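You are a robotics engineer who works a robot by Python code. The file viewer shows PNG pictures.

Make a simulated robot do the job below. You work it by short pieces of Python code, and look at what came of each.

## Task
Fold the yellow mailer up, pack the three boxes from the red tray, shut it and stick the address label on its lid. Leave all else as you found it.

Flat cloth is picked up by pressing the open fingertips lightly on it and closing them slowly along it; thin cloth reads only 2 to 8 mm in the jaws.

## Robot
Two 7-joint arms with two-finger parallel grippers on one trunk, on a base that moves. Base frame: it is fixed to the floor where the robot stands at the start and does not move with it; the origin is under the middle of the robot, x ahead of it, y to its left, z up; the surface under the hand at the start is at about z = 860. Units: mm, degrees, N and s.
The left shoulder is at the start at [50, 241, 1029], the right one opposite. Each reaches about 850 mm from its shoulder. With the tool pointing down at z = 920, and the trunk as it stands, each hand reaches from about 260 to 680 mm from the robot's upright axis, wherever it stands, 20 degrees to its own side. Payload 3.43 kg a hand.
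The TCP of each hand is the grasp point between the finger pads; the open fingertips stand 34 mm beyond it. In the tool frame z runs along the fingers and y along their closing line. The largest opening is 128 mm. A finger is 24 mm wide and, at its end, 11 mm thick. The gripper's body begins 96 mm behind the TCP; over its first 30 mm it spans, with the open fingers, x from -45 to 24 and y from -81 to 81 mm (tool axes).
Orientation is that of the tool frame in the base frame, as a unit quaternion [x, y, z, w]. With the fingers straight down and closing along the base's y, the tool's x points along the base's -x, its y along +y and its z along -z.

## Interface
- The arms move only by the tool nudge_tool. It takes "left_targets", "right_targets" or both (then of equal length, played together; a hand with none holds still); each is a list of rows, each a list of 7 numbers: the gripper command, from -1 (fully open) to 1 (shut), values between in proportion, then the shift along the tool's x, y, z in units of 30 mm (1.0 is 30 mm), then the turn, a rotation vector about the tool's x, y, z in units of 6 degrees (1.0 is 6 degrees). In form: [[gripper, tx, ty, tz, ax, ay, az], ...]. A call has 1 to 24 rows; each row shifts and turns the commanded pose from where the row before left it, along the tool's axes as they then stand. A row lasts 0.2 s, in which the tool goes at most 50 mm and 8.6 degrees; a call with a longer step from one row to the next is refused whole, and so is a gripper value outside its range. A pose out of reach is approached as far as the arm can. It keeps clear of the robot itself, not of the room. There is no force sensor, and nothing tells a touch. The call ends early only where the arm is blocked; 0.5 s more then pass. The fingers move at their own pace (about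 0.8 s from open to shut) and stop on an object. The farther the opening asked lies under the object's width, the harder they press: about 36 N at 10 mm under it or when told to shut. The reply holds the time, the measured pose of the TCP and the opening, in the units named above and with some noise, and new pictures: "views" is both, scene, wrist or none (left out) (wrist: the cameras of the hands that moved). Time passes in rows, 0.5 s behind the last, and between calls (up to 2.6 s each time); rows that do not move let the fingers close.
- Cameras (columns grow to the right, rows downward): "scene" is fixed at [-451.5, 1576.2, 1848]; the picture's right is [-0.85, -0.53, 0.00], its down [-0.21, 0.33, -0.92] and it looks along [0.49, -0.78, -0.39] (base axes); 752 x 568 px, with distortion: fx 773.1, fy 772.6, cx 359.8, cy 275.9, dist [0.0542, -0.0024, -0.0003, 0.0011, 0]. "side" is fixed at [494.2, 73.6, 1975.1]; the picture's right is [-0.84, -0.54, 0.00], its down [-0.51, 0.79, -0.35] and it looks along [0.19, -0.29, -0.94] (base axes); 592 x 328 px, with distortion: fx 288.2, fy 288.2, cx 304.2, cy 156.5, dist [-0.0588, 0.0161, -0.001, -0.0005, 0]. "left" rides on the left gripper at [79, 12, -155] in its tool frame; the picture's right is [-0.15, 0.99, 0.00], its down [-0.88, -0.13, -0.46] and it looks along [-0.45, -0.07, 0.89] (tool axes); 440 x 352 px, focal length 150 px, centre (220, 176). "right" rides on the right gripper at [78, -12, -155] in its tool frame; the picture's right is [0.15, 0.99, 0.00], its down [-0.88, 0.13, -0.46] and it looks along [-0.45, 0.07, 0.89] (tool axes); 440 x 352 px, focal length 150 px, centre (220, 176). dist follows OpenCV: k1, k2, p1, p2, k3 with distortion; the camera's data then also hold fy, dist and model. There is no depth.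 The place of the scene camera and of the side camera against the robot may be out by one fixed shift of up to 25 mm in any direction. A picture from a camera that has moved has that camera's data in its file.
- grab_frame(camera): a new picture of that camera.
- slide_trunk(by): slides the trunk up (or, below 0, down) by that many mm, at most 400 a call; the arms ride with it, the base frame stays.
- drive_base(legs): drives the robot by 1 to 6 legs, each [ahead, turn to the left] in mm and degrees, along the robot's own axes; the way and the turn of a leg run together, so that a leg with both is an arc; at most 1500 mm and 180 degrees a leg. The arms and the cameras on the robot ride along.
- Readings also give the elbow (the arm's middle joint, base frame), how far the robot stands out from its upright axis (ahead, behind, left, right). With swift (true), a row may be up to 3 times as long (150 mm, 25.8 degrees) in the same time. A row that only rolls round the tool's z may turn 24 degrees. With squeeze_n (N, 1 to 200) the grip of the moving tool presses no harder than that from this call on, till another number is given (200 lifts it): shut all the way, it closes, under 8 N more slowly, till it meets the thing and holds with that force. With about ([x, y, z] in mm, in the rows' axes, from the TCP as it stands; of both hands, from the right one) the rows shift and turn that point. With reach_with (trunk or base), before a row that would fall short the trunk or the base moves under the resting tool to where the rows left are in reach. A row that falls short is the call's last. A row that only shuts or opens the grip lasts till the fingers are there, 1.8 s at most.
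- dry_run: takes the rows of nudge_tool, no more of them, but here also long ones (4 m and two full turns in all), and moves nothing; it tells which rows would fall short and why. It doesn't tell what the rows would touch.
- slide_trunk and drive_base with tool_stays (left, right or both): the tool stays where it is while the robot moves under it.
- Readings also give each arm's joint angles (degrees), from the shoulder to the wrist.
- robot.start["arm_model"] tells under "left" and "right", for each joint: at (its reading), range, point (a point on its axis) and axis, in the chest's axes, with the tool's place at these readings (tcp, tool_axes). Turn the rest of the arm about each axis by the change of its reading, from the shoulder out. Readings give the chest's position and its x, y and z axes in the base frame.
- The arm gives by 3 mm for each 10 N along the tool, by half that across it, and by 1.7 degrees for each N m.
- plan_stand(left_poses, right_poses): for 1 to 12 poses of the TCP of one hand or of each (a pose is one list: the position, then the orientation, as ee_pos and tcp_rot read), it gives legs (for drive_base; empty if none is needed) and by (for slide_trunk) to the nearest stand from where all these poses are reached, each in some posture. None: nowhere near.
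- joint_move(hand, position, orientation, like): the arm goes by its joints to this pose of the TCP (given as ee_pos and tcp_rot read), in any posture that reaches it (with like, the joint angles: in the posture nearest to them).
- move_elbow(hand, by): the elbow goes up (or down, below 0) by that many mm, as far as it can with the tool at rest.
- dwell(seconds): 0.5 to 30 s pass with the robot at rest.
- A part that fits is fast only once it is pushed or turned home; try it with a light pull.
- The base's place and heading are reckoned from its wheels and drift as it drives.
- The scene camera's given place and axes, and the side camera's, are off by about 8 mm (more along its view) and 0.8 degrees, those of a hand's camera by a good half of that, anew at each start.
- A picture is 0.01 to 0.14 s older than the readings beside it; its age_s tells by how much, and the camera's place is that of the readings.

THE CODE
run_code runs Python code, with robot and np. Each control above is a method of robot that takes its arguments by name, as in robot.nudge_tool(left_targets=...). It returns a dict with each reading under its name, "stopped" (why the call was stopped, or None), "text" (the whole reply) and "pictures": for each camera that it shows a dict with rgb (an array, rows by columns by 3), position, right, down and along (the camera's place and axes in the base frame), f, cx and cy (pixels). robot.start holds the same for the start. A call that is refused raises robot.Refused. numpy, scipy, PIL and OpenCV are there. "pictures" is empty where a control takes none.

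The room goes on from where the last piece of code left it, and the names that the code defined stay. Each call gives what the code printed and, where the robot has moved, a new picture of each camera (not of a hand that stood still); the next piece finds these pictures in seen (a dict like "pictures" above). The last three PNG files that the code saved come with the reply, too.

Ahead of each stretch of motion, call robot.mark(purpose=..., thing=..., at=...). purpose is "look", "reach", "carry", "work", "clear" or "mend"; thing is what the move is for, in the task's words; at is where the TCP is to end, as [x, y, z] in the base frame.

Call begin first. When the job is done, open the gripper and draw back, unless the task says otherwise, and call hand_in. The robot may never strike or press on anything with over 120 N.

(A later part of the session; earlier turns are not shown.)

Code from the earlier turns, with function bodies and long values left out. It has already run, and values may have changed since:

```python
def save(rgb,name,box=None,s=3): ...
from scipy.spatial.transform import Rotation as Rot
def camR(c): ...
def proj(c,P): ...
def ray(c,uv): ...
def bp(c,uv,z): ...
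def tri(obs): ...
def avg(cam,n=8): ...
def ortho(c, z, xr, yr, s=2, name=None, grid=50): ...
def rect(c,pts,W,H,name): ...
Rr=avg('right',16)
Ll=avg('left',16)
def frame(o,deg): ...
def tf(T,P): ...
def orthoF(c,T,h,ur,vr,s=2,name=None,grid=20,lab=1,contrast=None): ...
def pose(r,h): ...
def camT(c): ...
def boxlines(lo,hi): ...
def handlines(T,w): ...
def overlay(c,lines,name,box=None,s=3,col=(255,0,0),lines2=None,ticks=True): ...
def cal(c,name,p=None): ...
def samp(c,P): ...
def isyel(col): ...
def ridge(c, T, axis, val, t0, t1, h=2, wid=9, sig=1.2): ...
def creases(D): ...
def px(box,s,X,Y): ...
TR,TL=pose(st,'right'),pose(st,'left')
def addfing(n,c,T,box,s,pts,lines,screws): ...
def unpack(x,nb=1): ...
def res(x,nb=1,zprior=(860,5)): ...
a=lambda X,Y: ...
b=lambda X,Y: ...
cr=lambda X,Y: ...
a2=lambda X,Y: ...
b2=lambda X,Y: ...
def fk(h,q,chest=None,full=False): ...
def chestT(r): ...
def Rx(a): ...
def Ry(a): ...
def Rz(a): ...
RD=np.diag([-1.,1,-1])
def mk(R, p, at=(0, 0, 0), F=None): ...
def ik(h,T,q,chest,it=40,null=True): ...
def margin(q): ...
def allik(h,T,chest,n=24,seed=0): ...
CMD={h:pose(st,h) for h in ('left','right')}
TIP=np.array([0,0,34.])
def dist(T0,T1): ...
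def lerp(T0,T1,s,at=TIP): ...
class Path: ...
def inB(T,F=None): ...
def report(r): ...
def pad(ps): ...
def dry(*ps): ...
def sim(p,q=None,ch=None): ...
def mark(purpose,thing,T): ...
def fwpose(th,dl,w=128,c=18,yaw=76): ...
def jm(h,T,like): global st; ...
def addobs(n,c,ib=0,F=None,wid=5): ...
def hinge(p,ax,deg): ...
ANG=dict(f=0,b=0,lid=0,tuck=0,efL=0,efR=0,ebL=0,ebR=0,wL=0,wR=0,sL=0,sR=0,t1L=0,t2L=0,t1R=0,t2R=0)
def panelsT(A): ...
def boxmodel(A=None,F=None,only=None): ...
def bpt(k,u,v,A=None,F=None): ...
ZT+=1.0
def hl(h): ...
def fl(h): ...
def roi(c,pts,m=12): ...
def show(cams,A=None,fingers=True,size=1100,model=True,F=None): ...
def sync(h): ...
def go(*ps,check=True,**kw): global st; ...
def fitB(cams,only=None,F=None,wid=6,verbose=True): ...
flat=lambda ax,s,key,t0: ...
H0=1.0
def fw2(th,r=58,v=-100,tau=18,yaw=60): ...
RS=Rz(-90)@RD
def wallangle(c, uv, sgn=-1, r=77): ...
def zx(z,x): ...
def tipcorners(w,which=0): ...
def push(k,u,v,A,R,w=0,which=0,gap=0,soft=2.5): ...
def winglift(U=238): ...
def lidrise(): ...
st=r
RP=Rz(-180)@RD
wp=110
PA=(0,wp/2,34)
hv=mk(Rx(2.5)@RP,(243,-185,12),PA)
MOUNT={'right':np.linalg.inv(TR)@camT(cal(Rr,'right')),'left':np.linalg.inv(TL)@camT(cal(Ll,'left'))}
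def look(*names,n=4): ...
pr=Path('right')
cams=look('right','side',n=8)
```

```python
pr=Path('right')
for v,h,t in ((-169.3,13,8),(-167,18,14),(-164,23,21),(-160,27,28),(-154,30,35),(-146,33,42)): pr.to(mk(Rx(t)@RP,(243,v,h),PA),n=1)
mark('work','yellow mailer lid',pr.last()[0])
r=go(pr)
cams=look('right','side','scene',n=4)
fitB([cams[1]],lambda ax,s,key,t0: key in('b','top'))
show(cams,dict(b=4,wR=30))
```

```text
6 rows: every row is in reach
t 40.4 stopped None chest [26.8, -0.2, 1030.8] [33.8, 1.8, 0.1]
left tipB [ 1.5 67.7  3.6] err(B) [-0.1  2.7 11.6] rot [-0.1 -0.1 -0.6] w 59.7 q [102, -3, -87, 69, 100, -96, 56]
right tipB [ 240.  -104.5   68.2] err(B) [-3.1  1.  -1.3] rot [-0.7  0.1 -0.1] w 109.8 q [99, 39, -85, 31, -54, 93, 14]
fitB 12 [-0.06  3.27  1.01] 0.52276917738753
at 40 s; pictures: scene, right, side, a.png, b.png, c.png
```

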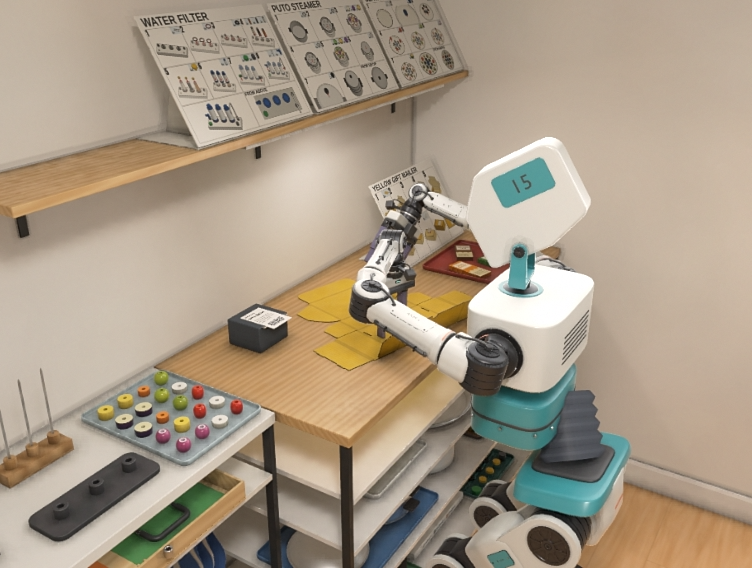

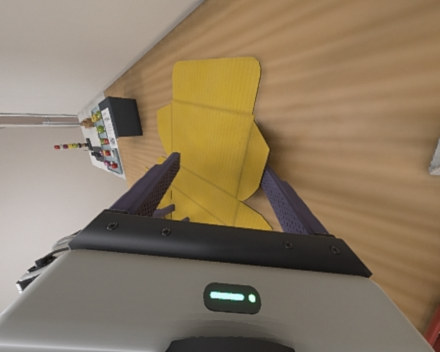

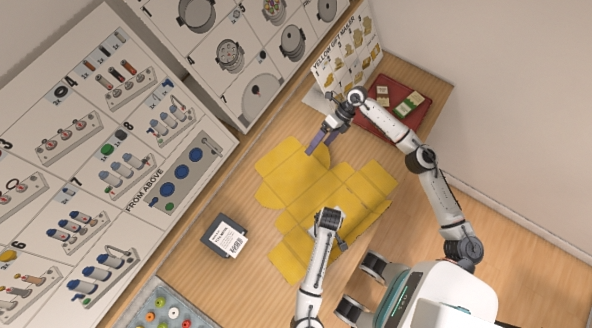

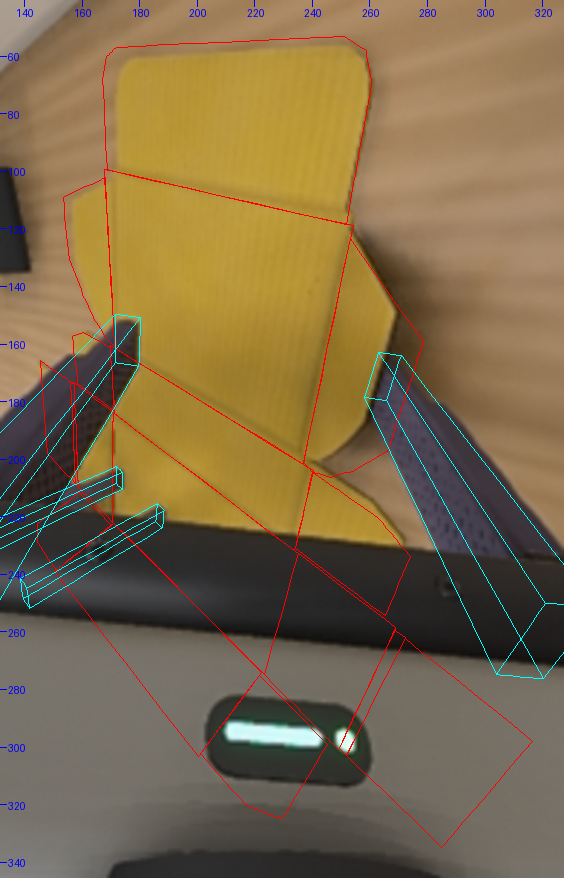

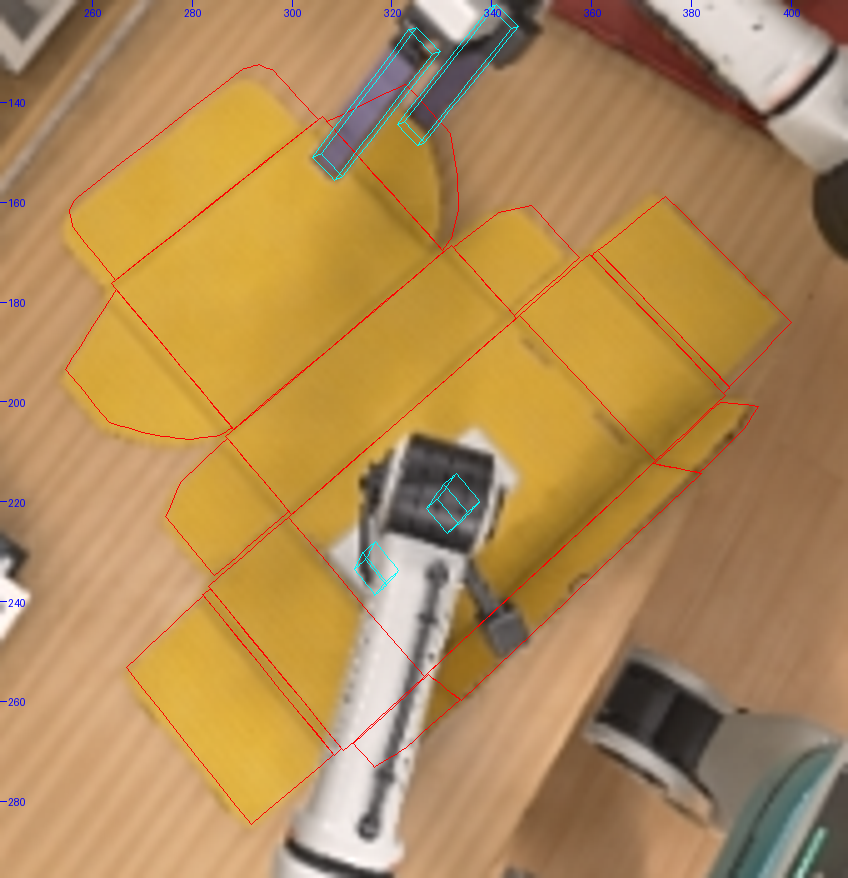

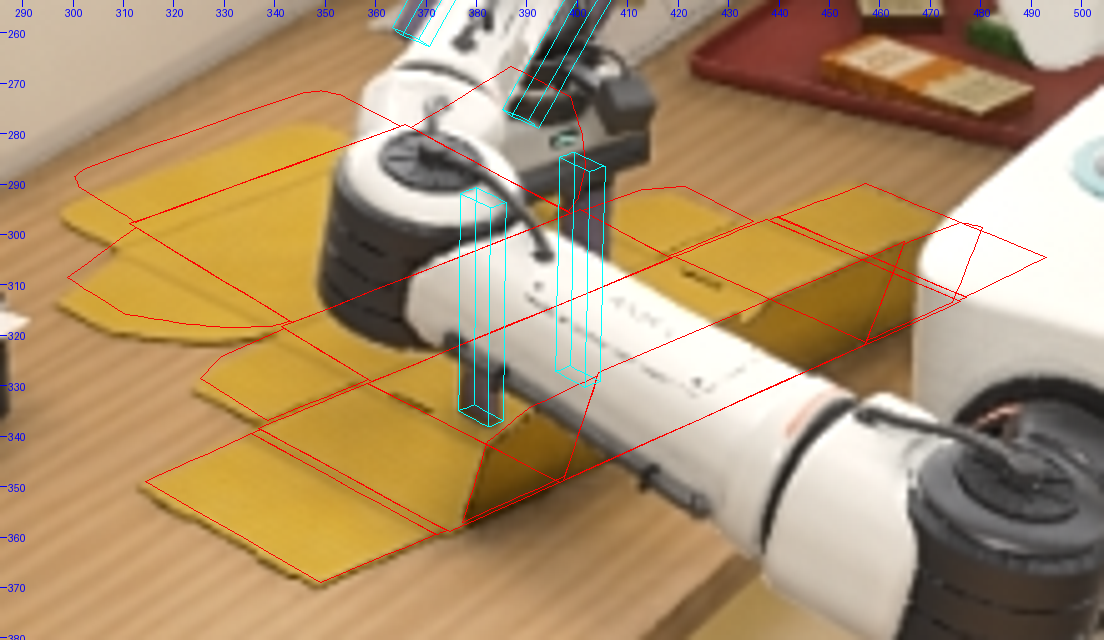

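```python
Bs=fitB([cams[1]],lambda ax,s,key,t0: flat(ax,s,key,t0) and not(key=='e' and s<0))
B=Bs@frame([-1.5,-2.0,0],0)     # the right hand's own readings sit 2 mm off the side camera
RW=zx((0,1,0),(1,0,0))
def fork(b,lid,w,U=243,V=-124,gam=0,off=0):
    Tp=panelsT({**ANG,'b':b,'lid':lid,'wR':w})['wR']
    return mk(Rz(-gam)@RW,(U,V,H0+off),TIP,B@Tp)
pr=Path('right')
def forkw(b,lid,w,wd,V,**k): return fork(b,lid,w,V=V,off=(wd-5)/2,**k),wd
for a in ((3,0,42,88,-137),(5,0,39,64,-131),(8,0,35,42,-127),(12,0,31,22,-124),(17,0,27,8,-124),(25,0,23,5.5,-124),(33,0,19,5.5,-124)):
    T,wd=forkw(*a);pr.to(T,w=wd,n=1);print(np.round(tf(inB(T),[[0,wd/2,34],[0,wd/2+11,34],[0,81,-96]])).tolist())
sim(pr)
mark('work','yellow mailer back wall',pr.last()[0])
r=go(pr)
cams=look('right','side','scene',n=4)
show(cams,dict(b=33,wR=19))
```

```text
fitB 35 [2.93 3.32 1.1 ] 0.3821560171190655
[[242.0, -131.0, 27.0], [242.0, -139.0, 19.0], [239.0, -253.0, 86.0]]
[[241.0, -128.0, 28.0], [242.0, -135.0, 19.0], [238.0, -259.0, 71.0]]
[[240.0, -125.0, 33.0], [241.0, -131.0, 24.0], [237.0, -266.0, 58.0]]
[[238.0, -123.0, 41.0], [240.0, -129.0, 32.0], [237.0, -271.0, 48.0]]
[[234.0, -123.0, 54.0], [237.0, -128.0, 45.0], [237.0, -274.0, 45.0]]
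[[226.0, -124.0, 75.0], [230.0, -128.0, 66.0], [235.0, -274.0, 56.0]]
[[215.0, -124.0, 94.0], [220.0, -128.0, 85.0], [232.0, -272.0, 68.0]]
[(26, 0), (29, 0), (32, 0), (35, 0), (37, 0), (39, 0), (41, 0), (43, 0), (44, 0)] [ 76.  63. -66.  61. -30.  71. -22.]
9 rows: every row is in reach
t 43.0 stopped None chest [27.0, -0.3, 1031.4] [33.8, 1.8, 0.1]
left tipB [ 1.4 66.5  3.6] err(B) [ 0.1  2.7 11.6] rot [-0.2  0.  -0.5] w 59.9 q [102, -3, -87, 69, 100, -96, 56]
right tipB [ 211.1 -123.8   94.8] err(B) [-2.3 -0.6 -1.3] rot [-0.6 -0.1 -0.3] w 6.5 q [76, 64, -67, 62, -30, 71, -22]
at 43 s; pictures: scene, right, side, a.png, b.png, c.png
```

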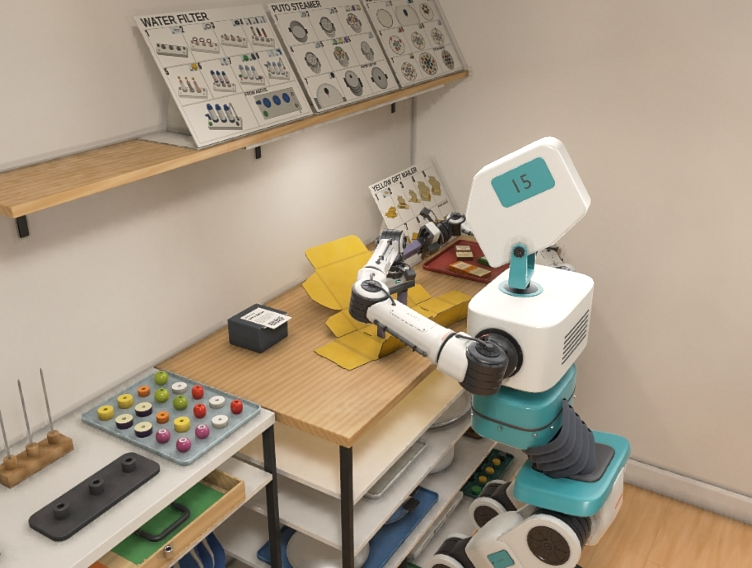

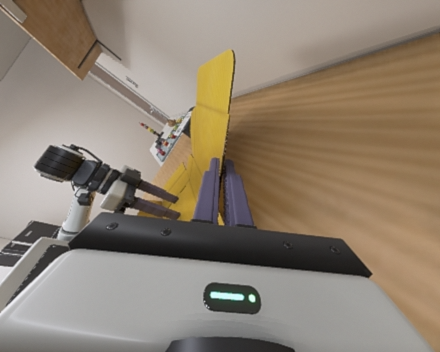

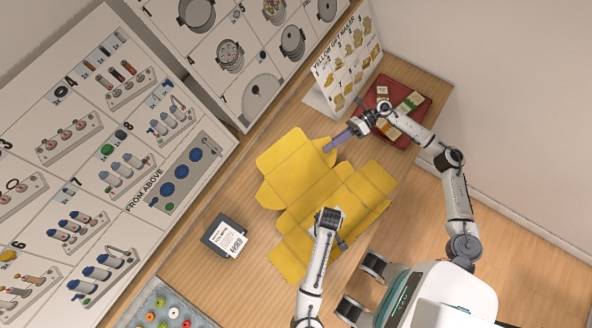

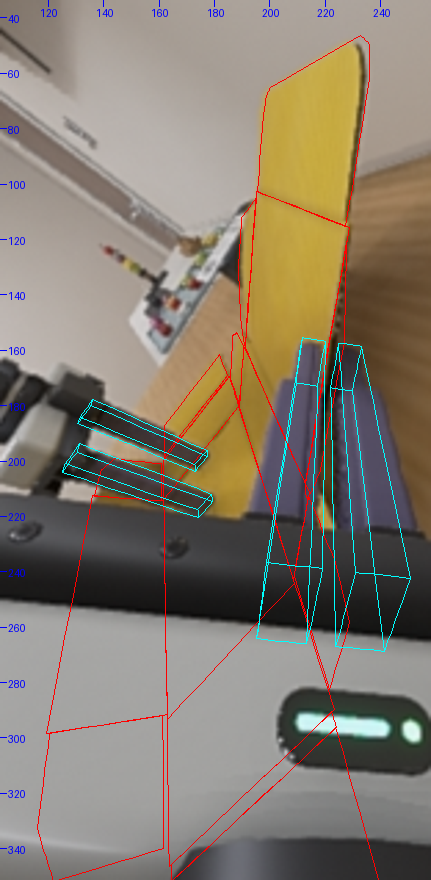

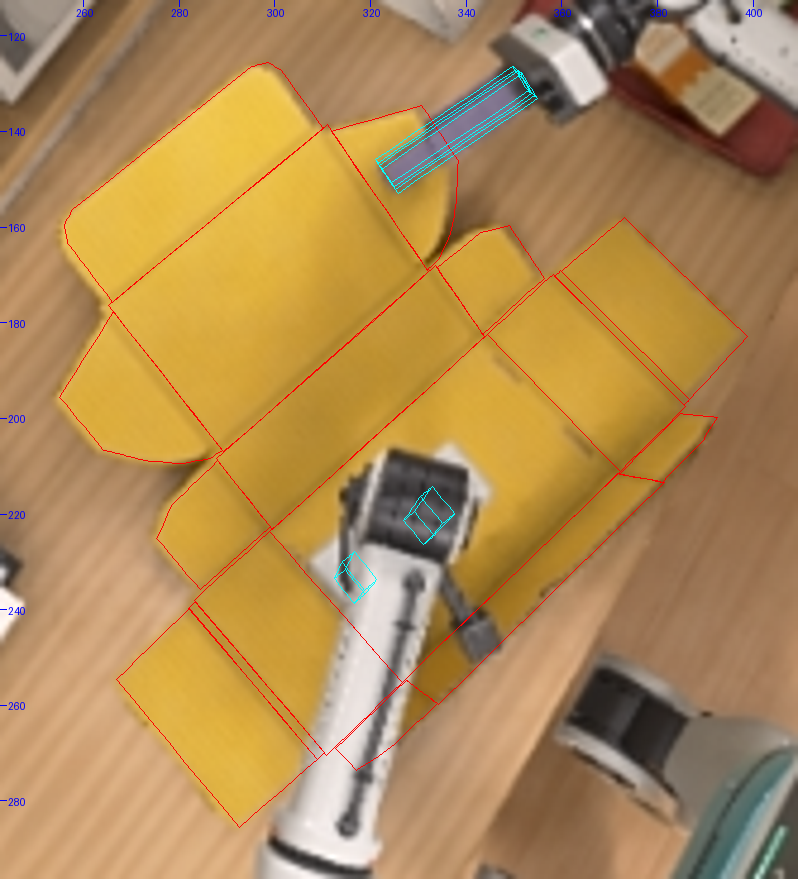

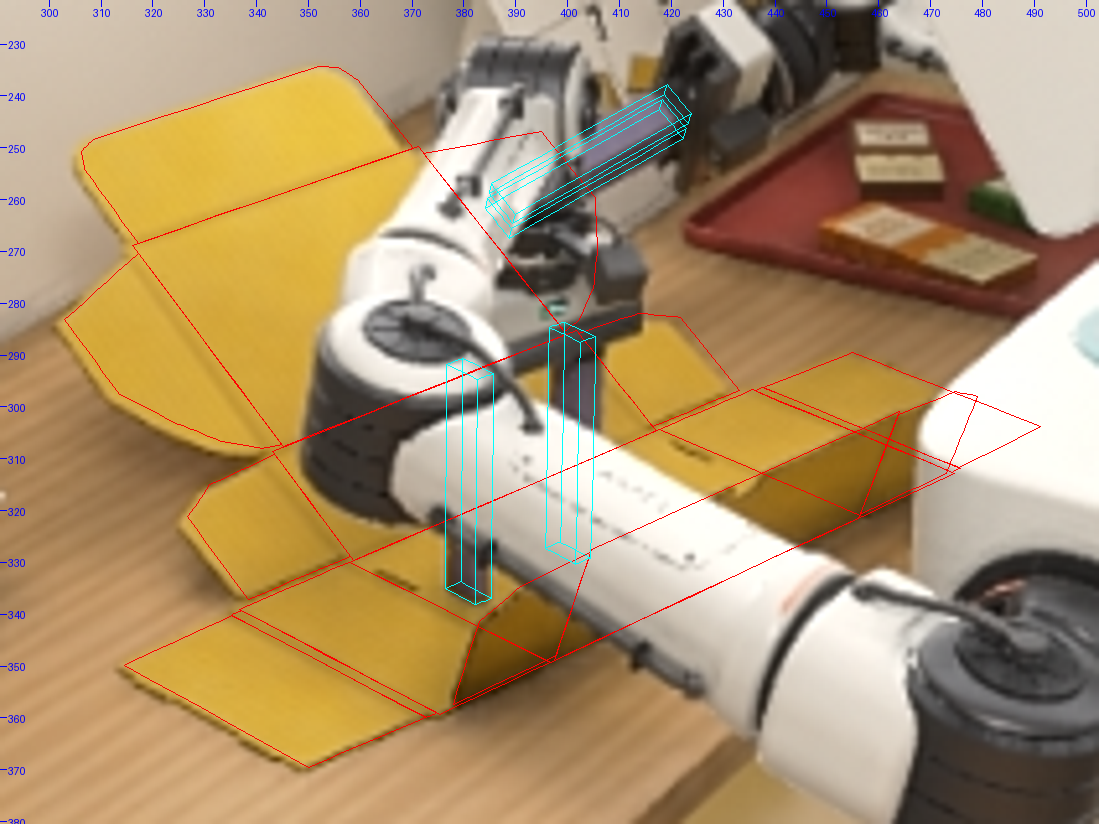

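```python
Tc=CMD['left'].copy();Tc[2,3]+=11.6
def lean(a,D=9.5):
    t=np.radians(a);E=np.array([12,0,34.]);p=tf(Tc,E);T=Tc.copy();T[:3,:3]=Tc[:3,:3]@Ry(-a) if False else Tc[:3,:3]@Rot.from_rotvec([0,-t,0]).as_matrix()
    T[:3,3]=p-T[:3,:3]@E;T[:3,3]+=T[:3,:3]@np.array([0.55*D*np.sin(t),0,D*np.cos(t)]);return T
print(np.round(inB(lean(38)),2))
pr=Path('right');pl=Path('left')
seq=[(41,0,17),(49,0,15),(57,0,13),(65,0,11),(73,0,10),(81,0,9),(89,-1,8),(98,-4,7),(107,-8,7),(116,-13,7),(125,-18,7),(133,-23,7),(140,-28,7),(147,-34,7)]
for i,a in enumerate(seq):
    pr.to(fork(*a),n=1);k=min(1,(i+1)/7);pl.to(lean(38*k,11.6-2.1*k),n=1)
print(len(pr),len(pl));sim(pr);sim(pl);dry(pl,pr);
```

```text
[[ -0.78   0.06   0.62 -20.29]
 [  0.04   1.    -0.04  64.98]
 [ -0.62  -0.    -0.78  29.74]
 [  0.     0.     0.     1.  ]]
14 14
[(47, 0), (50, 0), (51, 0), (52, 0), (54, 0), (52, 0), (47, 0), (44, 0), (39, 0), (36, 0), (33, 0), (30, 0), (29, 0), (28, 0)] [  54.  105.  -72.  116.   16.   60. -138.]
[(23, 0), (25, 0), (27, 0), (29, 0), (30, 0), (31, 0), (30, 0), (30, 0), (30, 0), (30, 0), (30, 0), (30, 0), (30, 0), (30, 0)] [109.   8. -98. 114.  66. -78.  93.]
14 rows: every row is in reach
at 43 s; pictures: scene, side
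```

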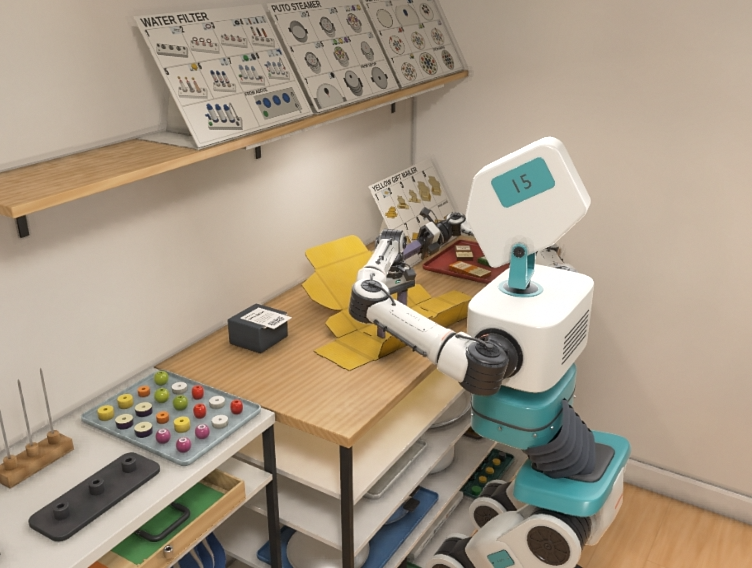

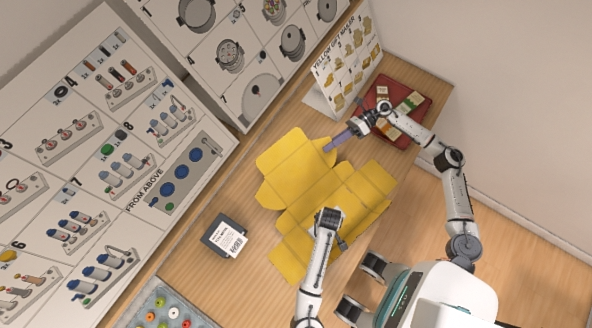

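```python
pr=Path('right');pl=Path('left')
for i,a in enumerate(seq):
    pr.to(fork(*a,gam=-18*min(1,(i+1)/9),U=243-6*min(1,(i+1)/9)),n=1);k=min(1,(i+1)/7);pl.to(lean(38*k,11.6-2.1*k),n=1)
print(len(pr),len(pl));q=sim(pr);print(fk('right',q,chestT(st),True)[1][[3,5]])
mark('work','yellow mailer back wall',pr.last()[0])
r=go(pl,pr)
cams=look('right','side','scene',n=4)
show(cams,dict(b=147,lid=-34,wR=7))
```

```text
14 14
[(44, 0), (45, 0), (45, 0), (45, 0), (47, 0), (49, 0), (48, 0), (43, 0), (37, 0), (32, 0), (27, 0), (24, 0), (21, 0), (20, 0)] [  70.  111.  -73.  124.   -9.   48. -108.]
[[  -7.57 -537.78 1068.57]
 [ 287.25 -484.11 1043.71]]
14 rows: every row is in reach
t 46.2 stopped None chest [25.4, 0.1, 1026.9] [33.8, 1.8, 0.1]
left tipB [-0.6 64.2  9.9] err(B) [-1.7  0.4  6.6] rot [-0.2 -0.6 -0.1] w 59.7 q [107, 9, -94, 114, 66, -81, 92]
right tipB [ -27.1 -122.9  122. ] err(B) [-3.9  0.9  2.2] rot [-0.4  0.6 -1. ] w 9.0 q [70, 112, -72, 125, -8, 47, -109]
at 46 s; pictures: scene, right, left, side, a.png, b.png, c.png
```

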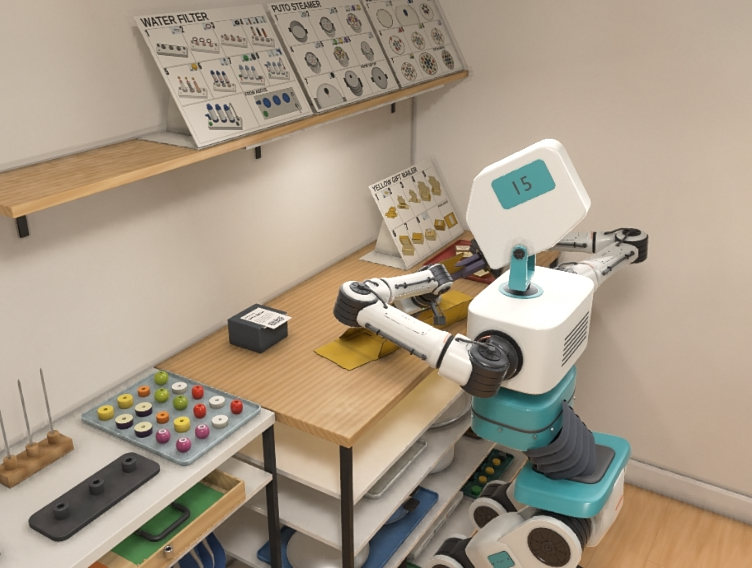

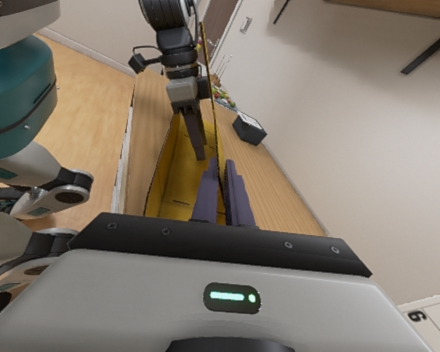

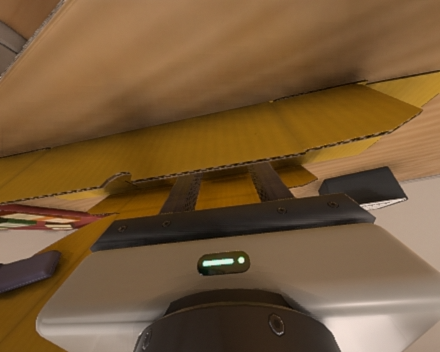

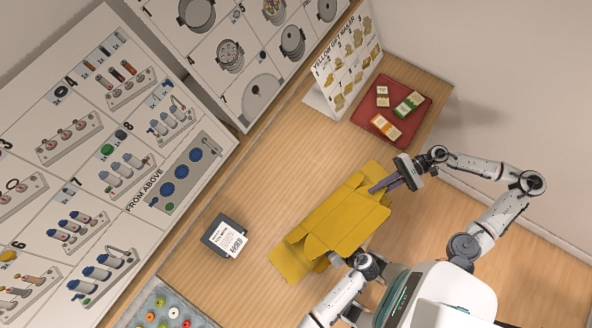

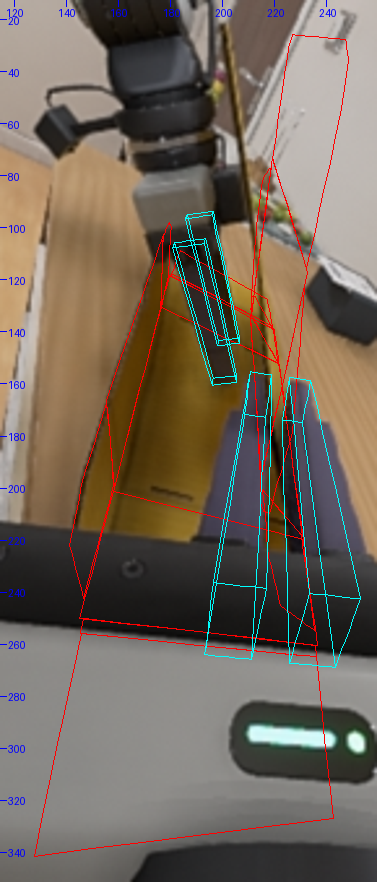

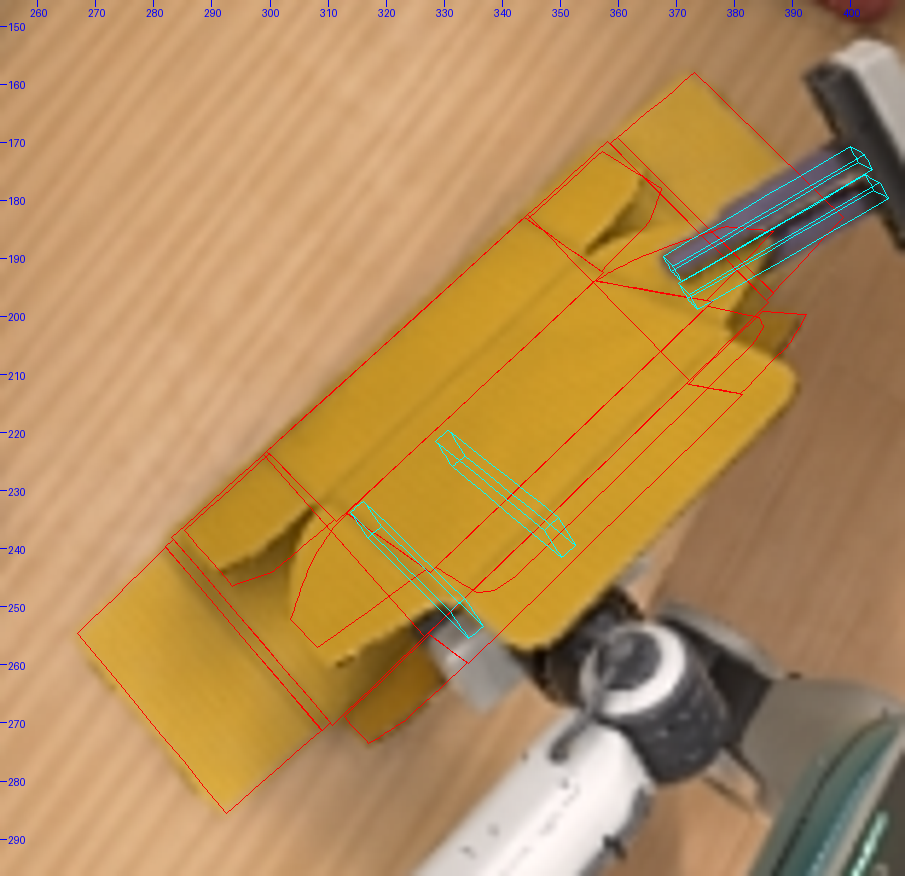

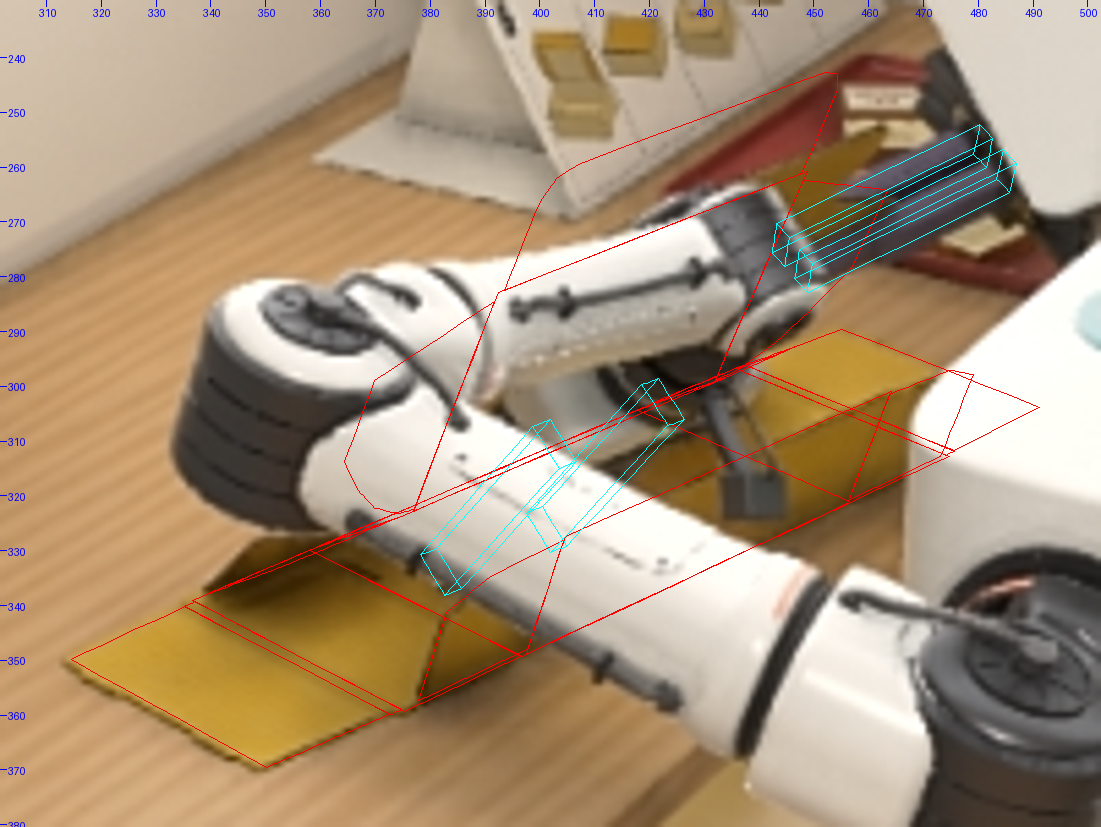

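```python
c=cams[1];bx=roi(c,boxmodel(dict(b=147,lid=-34,wR=7)));s_=min(1100/(bx[2]-bx[0]),880/(bx[3]-bx[1]));bx=[int(b) for b in bx]
print([wallangle(c,px(bx,s_,*p),1) for p in ((585,252),(313,508))])
def wallgrip(b,r=43,V=-76,el=25,yaw=0,off=0,F=None):
    Tp=panelsT({**ANG,'b':b})['b']
    return mk(Rx(-yaw)@Rz(el)@RW,(76+r,V,H0+off),TIP,(B if F is None else F)@Tp)
print(np.round(inB(wallgrip(90,yaw=-4)),2))
pr=Path('right')
for a,wd in (((132,-20,7),8),((116,-10,6),11),((101,-3,4),15)): pr.to(fork(*a,gam=-18,U=237,off=(wd-5)/2),w=wd,n=1)
pr.via([wallgrip(91,150,-100,20,-2,8.5),wallgrip(90,100,-82,23,-4,9),wallgrip(90,52,-76,25,-4,9)],w=21,v=26)
pr.to(wallgrip(90,44,-76,25,0,3),w=9,n=2)
sim(pr);dry(pr)
for T,w in pr.P: print(np.round(tf(inB(T),[[0,w/2,34],[0,w/2,-96],[0,-w/2,-96]])).tolist())
```

```text
[[(128.5, -112)], [(130.3, 123)]]
[[  -0.03    1.     -0.06   78.15]
 [   0.42    0.07    0.9  -106.74]
 [   0.91   -0.     -0.42   58.37]
 [   0.      0.      0.      1.  ]]
[(23, 0), (31, 0), (42, 0), (45, 0), (41, 0), (41, 0), (42, 0), (43, 0), (45, 0), (48, 0), (49, 0)] [ 59.  75. -55.  95. -38.  65. -69.]
11 rows: every row is in reach
[[-6.0, -124.0, 136.0], [-36.0, -247.0, 168.0], [-43.0, -246.0, 165.0]]
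[[20.0, -124.0, 151.0], [-4.0, -247.0, 186.0], [-14.0, -246.0, 183.0]]
[[51.0, -124.0, 160.0], [37.0, -247.0, 199.0], [22.0, -246.0, 196.0]]
[[64.0, -109.0, 154.0], [61.0, -232.0, 196.0], [45.0, -232.0, 195.0]]
[[73.0, -96.0, 139.0], [77.0, -218.0, 185.0], [60.0, -219.0, 185.0]]
[[75.0, -88.0, 119.0], [82.0, -208.0, 167.0], [64.0, -209.0, 167.0]]
[[76.0, -82.0, 97.0], [84.0, -201.0, 148.0], [65.0, -202.0, 148.0]]
[[77.0, -78.0, 75.0], [85.0, -196.0, 128.0], [65.0, -198.0, 128.0]]
[[77.0, -75.0, 53.0], [86.0, -193.0, 108.0], [65.0, -194.0, 108.0]]
[[77.0, -76.0, 49.0], [82.0, -193.0, 104.0], [67.0, -194.0, 104.0]]
[[78.0, -76.0, 45.0], [78.0, -194.0, 100.0], [69.0, -194.0, 100.0]]
at 46 s; pictures: scene, side
```

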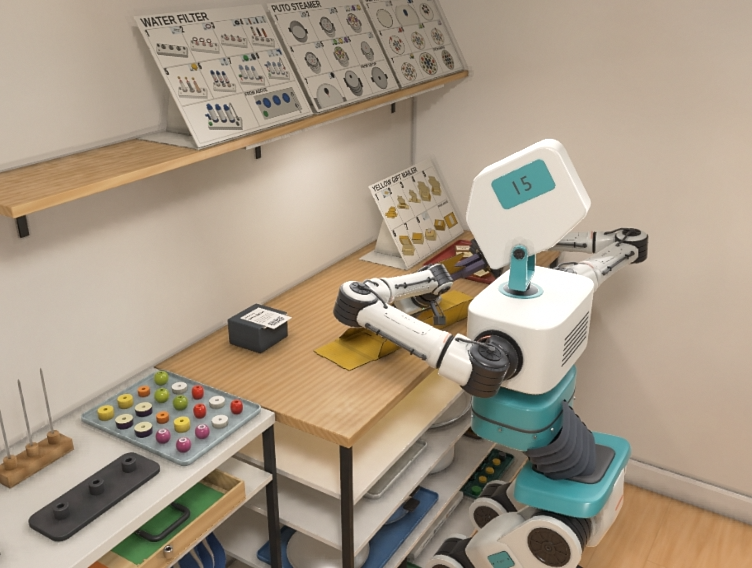

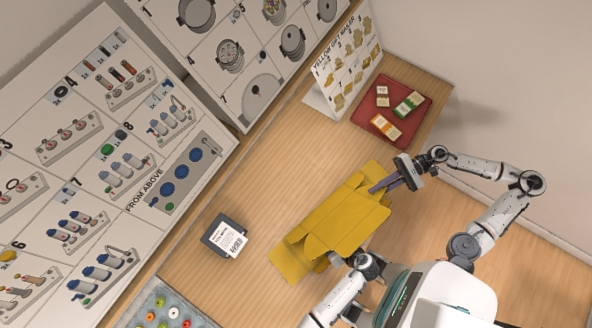

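```python
mark('work','yellow mailer back wall',pr.last()[0])
r=go(pr)
cams=look('right','side','scene',n=4)
show(cams,dict(b=90,lid=0,wR=10))
```

```text
11 rows: every row is in reach
t 48.9 stopped None chest [27.2, 1.1, 1030.6] [33.8, 1.8, 0.1]
left tipB [-0.5 64.1  9.9] err(B) [-1.6  0.4  6.6] rot [-0.1 -0.5 -0. ] w 59.7 q [107, 9, -94, 114, 65, -81, 92]
right tipB [ 73.  -75.2  42.4] err(B) [-0.1  0.8 -2.5] rot [-0.2 -0.1 -0.2] w 9.1 q [60, 76, -57, 96, -38, 63, -71]
at 49 s; pictures: scene, right, side, a.png, b.png, c.png
```

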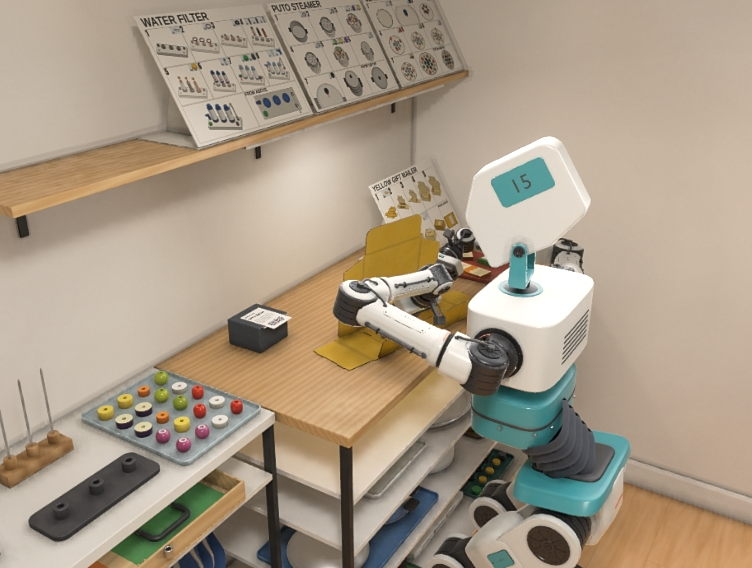

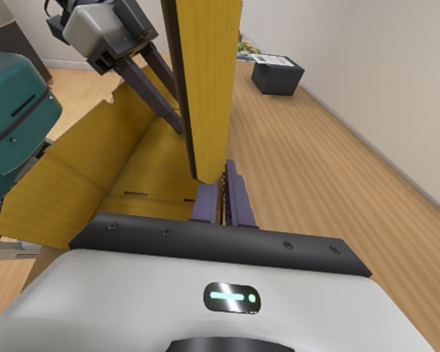

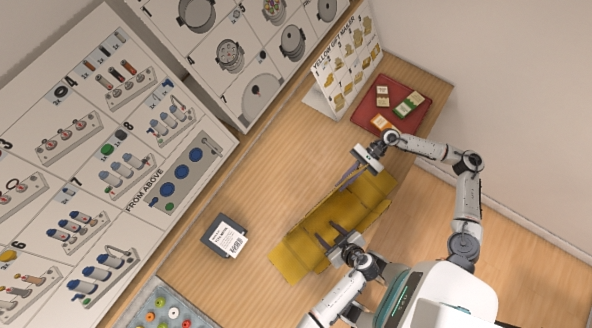

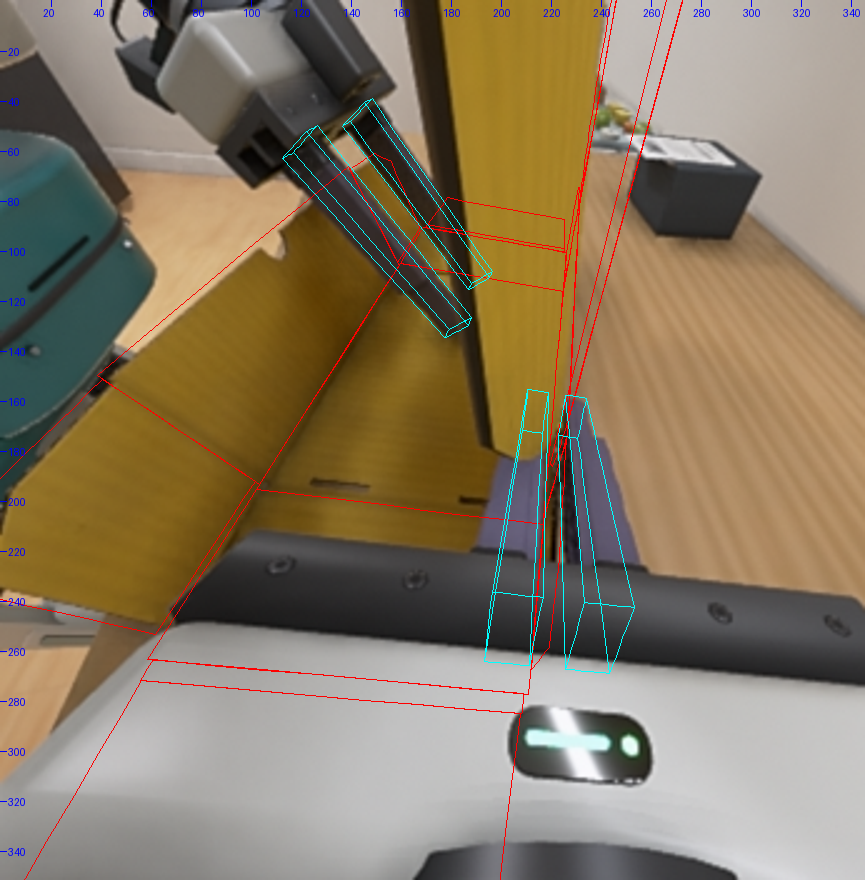

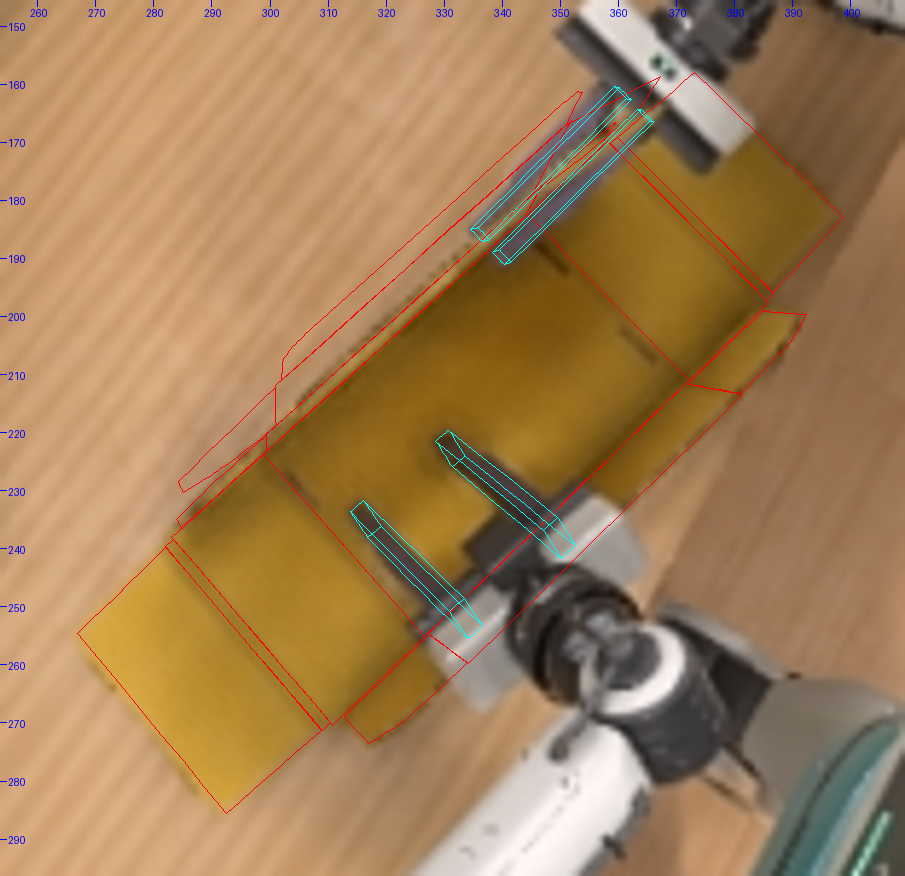

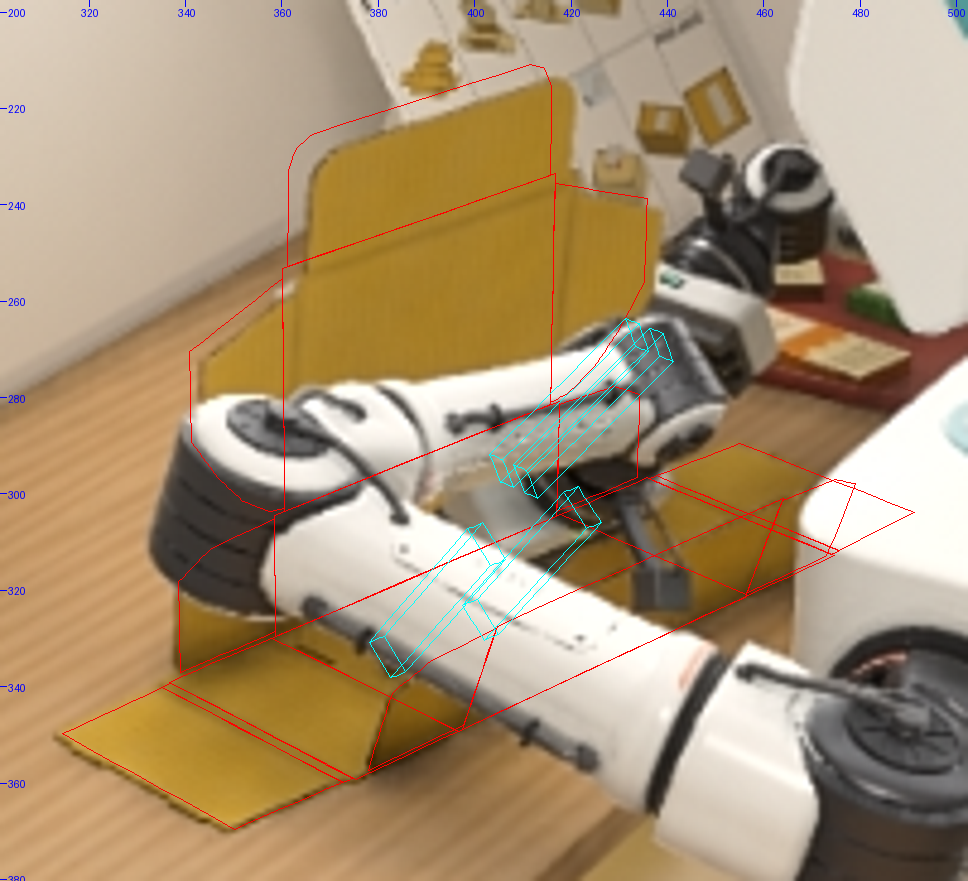

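```python
ANG.update(b=90,lid=4,wR=12)
B2=frame([475,-35,ZT],0)
def earpose(k,s,e,w,F=None,r=48,hc=42,el=30,gap=0):
    global B
    e_=np.radians(el);R=zx((0,-s*np.cos(e_),-np.sin(e_)),(0,0,1));rad=-1 if k=='f' else 1
    which=int(np.sign(R[:,1]@np.array([-rad,0,0])))
    nm='e'+k+('L' if s>0 else 'R');Bo=B
    if F is not None: B=F
    T=push(nm,rad*(76+hc),s*(117+r),{k:90,nm:e},R,w,which,gap);B=Bo
    return T
def earseq(k,s,F=None,emax=172,clr=3,w0=40):
    out=[]
    for e in (0,22,45,68,90,110,128,144,159,emax):
        w=max(w0,48*np.sin(np.radians(e))+14) if e<=110 else 48*np.sin(np.radians(e))+clr+(10 if e<150 else 5 if e<emax else 0)
        out.append((earpose(k,s,e,w,F),w))
    return out
G1=wallgrip(90,44,-76,25,0,0.5);G2=B2@np.linalg.inv(B)@G1
pr=Path('right').to(G1,w=0,n=2).wait(2).to(G2,v=14,a=3)
preF=earpose('f',1,0,40,B2,gap=27)
up=CMD['left'].copy();up[:3,3]+=[-12,8,80]
over=preF.copy();over[:3,3]+=[25,-25,75]
pl=Path('left').wait(2).via([up,lerp(up,over,.5)@frame([0,0,-25],0),over,preF],w=40,a=8.2,v=35)
print(len(pr),len(pl));sim(pr);q=sim(pl)
for (T,w),(T2,_) in zip(pl.P,pr.P+[pr.P[-1]]*30):
    Fb=T2@np.linalg.inv(G1)@B;print(np.round(tf(inB(T,Fb),[[0,w/2,34],[0,-w/2,34],[79,12,-155],[-45,0,-96],[0,0,-236]])).astype(int).tolist())
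p2=Path('left',preF,40)
for T,w in earseq('f',1,B2): p2.to(T,w=w,n=1)
p2.to(earpose('b',1,0,40,B2,gap=10))
for T,w in earseq('b',1,B2): p2.to(T,w=w,n=1)
p2.to(mk(Rx(-2.5)@RD,(0,281,0),(0,55,34),B2)).to(mk(Rx(-45)@RD,(0,220,80),(0,55,34),B2)).to(mk(RD,(0,115,15),TIP,B2))
sim(p2,q);dry(pl,pr);
```

```text
14 22
[(49, 0), (49, 0), (49, 0), (49, 0), (50, 0), (49, 0), (49, 0), (48, 0), (47, 0), (47, 0), (46, 0), (45, 0), (44, 0), (44, 0)] [ 70.  51. -61.  82. -45.  71. -68.]
[(30, 0), (30, 0), (30, 0), (31, 0), (31, 0), (31, 0), (31, 0), (32, 0), (33, 0), (32, 0), (32, 0), (31, 0), (31, 0), (30, 0), (28, 0), (27, 0), (25, 0), (23, 0), (21, 0), (18, 0), (15, 0), (13, 0)] [ 77.  88. -75. 131. 142. -55. 116.]
[[4, 94, 3], [0, 34, 3], [-176, 86, 102], [-44, 67, 133], [-166, 74, 214]]
[[3, 94, 3], [-1, 34, 3], [-178, 86, 102], [-45, 67, 133], [-167, 74, 214]]
[[-3, 95, 36], [-7, 36, 37], [-183, 88, 135], [-50, 69, 166], [-173, 76, 248]]
[[-14, 101, 66], [-15, 43, 69], [-190, 92, 171], [-55, 79, 199], [-175, 85, 284]]
[[-23, 101, 80], [-21, 44, 87], [-190, 93, 199], [-54, 89, 216], [-167, 97, 310]]
[[-31, 100, 87], [-25, 45, 99], [-189, 95, 218], [-51, 99, 226], [-158, 109, 327]]
[[-39, 99, 91], [-29, 47, 107], [-186, 98, 235], [-48, 110, 231], [-147, 123, 339]]
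[[-46, 99, 95], [-33, 50, 113], [-182, 102, 249], [-46, 121, 233], [-137, 138, 348]]
[[-54, 98, 98], [-36, 52, 118], [-176, 108, 262], [-44, 132, 234], [-126, 153, 354]]
[[-61, 97, 101], [-40, 55, 123], [-170, 114, 274], [-42, 142, 232], [-116, 170, 357]]
[[-68, 97, 104], [-44, 58, 126], [-164, 122, 284], [-41, 153, 229], [-105, 186, 357]]
[[-75, 96, 106], [-47, 61, 128], [-157, 130, 292], [-41, 163, 224], [-96, 202, 355]]
[[-82, 96, 108], [-51, 65, 130], [-149, 139, 297], [-42, 173, 217], [-87, 219, 350]]
[[-89, 95, 110], [-55, 68, 130], [-141, 148, 301], [-44, 182, 210], [-79, 235, 342]]
[[-96, 102, 112], [-59, 80, 129], [-136, 165, 303], [-50, 199, 200], [-78, 258, 332]]
[[-103, 109, 113], [-64, 91, 128], [-131, 182, 302], [-58, 216, 190], [-79, 281, 320]]
[[-110, 116, 113], [-69, 102, 126], [-128, 200, 300], [-68, 231, 179], [-82, 304, 306]]
[[-117, 123, 113], [-75, 114, 122], [-125, 219, 294], [-79, 246, 167], [-88, 326, 290]]
[[-125, 132, 110], [-82, 126, 115], [-125, 239, 285], [-93, 260, 152], [-97, 348, 270]]
[[-134, 142, 100], [-92, 141, 102], [-128, 261, 267], [-110, 276, 131], [-111, 371, 243]]
[[-145, 155, 74], [-104, 155, 74], [-137, 279, 237], [-125, 290, 100], [-125, 389, 209]]
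[[-155, 165, 43], [-115, 165, 43], [-147, 289, 206], [-135, 300, 69], [-135, 399, 178]]
[(18, 0), (22, 0), (24, 0), (25, 0), (25, 0), (25, 0), (24, 0), (23, 0), (22, 0), (21, 0), (27, 0), (33, 0), (33, 0), (33, 0), (33, 0), (33, 0), (34, 0), (35, 0), (35, 0), (36, 0), (36, 0), (38, 0), (39, 0), (41, 0), (42, 0), (43, 0), (44, 0), (44, 0), (41, 0), (36, 0), (31, 0), (27, 0), (24, 0), (21, 0), (19, 0), (17, 0), (16, 0), (15, 0), (15, 0), (15, 0), (16, 0), (16, 0), (17, 0), (20, 0), (22, 0), (25, 0), (27, 0), (29, 0), (31, 0), (34, 0), (32, 0), (30, 0), (28, 0), (26, 0), (25, 0), (23, 0), (21, 0)] [108.  25. -93.  94. 107. -94.  70.]
22 rows: every row is in reach
at 49 s; pictures: scene, side
```

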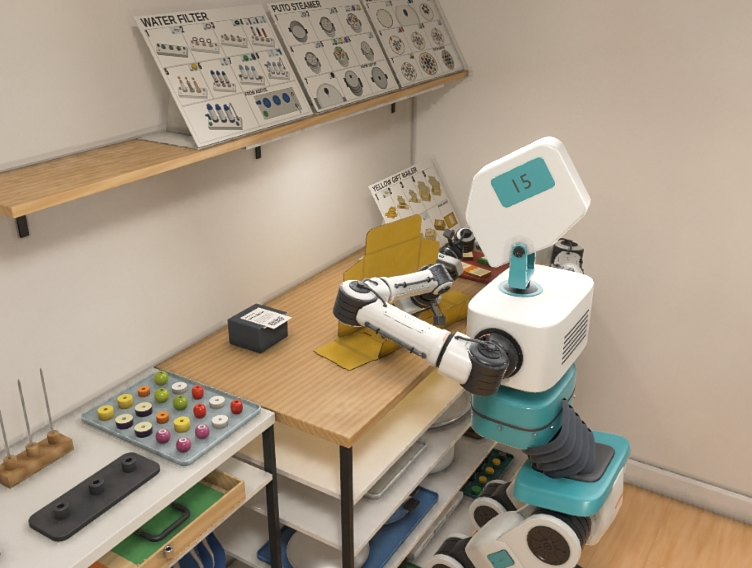

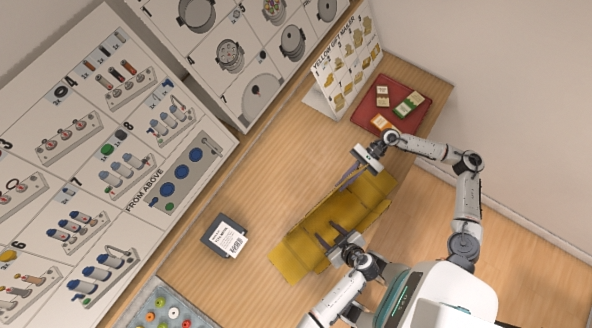

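```python
pr=Path('right').to(G1,w=0,n=2).wait(2).to(G2,v=12,a=3)
preF=earpose('f',1,0,40,B2,gap=29)
over=preF.copy();over[:3,3]+=[-6,-8,72]
pl=Path('left').wait(2).via([up,lerp(up,over,.5)@frame([0,0,-15],0),over,preF],w=40,a=8.2,v=35,rnd=.25)
for (T,w),(T2,_) in list(zip(pl.P,pr.P+[pr.P[-1]]*30))[-8:]:
    Fb=T2@np.linalg.inv(G1)@B;print(np.round(tf(inB(T,Fb),[[-12,w/2+11,34],[-12,-w/2-11,34]])).astype(int).tolist())
mark('carry','yellow mailer',G2)
r=go(pl,pr)
Bold=B.copy();B=B2.copy()
cams=look('left','side','scene',n=6)
flat2=lambda ax,s,key,t0: key in('b','top')
show(cams)
```

```text
[[-118, 123, 94], [-64, 89, 121]]
[[-129, 130, 95], [-71, 103, 118]]
[[-140, 137, 96], [-79, 117, 115]]
[[-151, 145, 98], [-88, 130, 112]]
[[-160, 152, 98], [-97, 144, 107]]
[[-169, 160, 95], [-106, 157, 98]]
[[-171, 167, 66], [-108, 167, 66]]
[[-168, 171, 33], [-106, 171, 33]]
22 rows: every row is in reach
t 54.7 stopped None chest [28.3, -0.1, 1030.6] [33.8, 1.8, 0.1]
left tipB [-192.   228.1   44.4] err(B) [0.4 0.1 1.5] rot [-0.3 -0.2  0.1] w 39.7 q [72, 89, -70, 131, 142, -56, 116]
right tipB [73.7 49.8 44.1] err(B) [-1.4  0.7 -0.8] rot [-0.3 -0.1  0.1] w 2.3 q [71, 52, -63, 83, -45, 70, -68]
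at 55 s; pictures: scene, right, left, side, a.png, b.png, c.png
```

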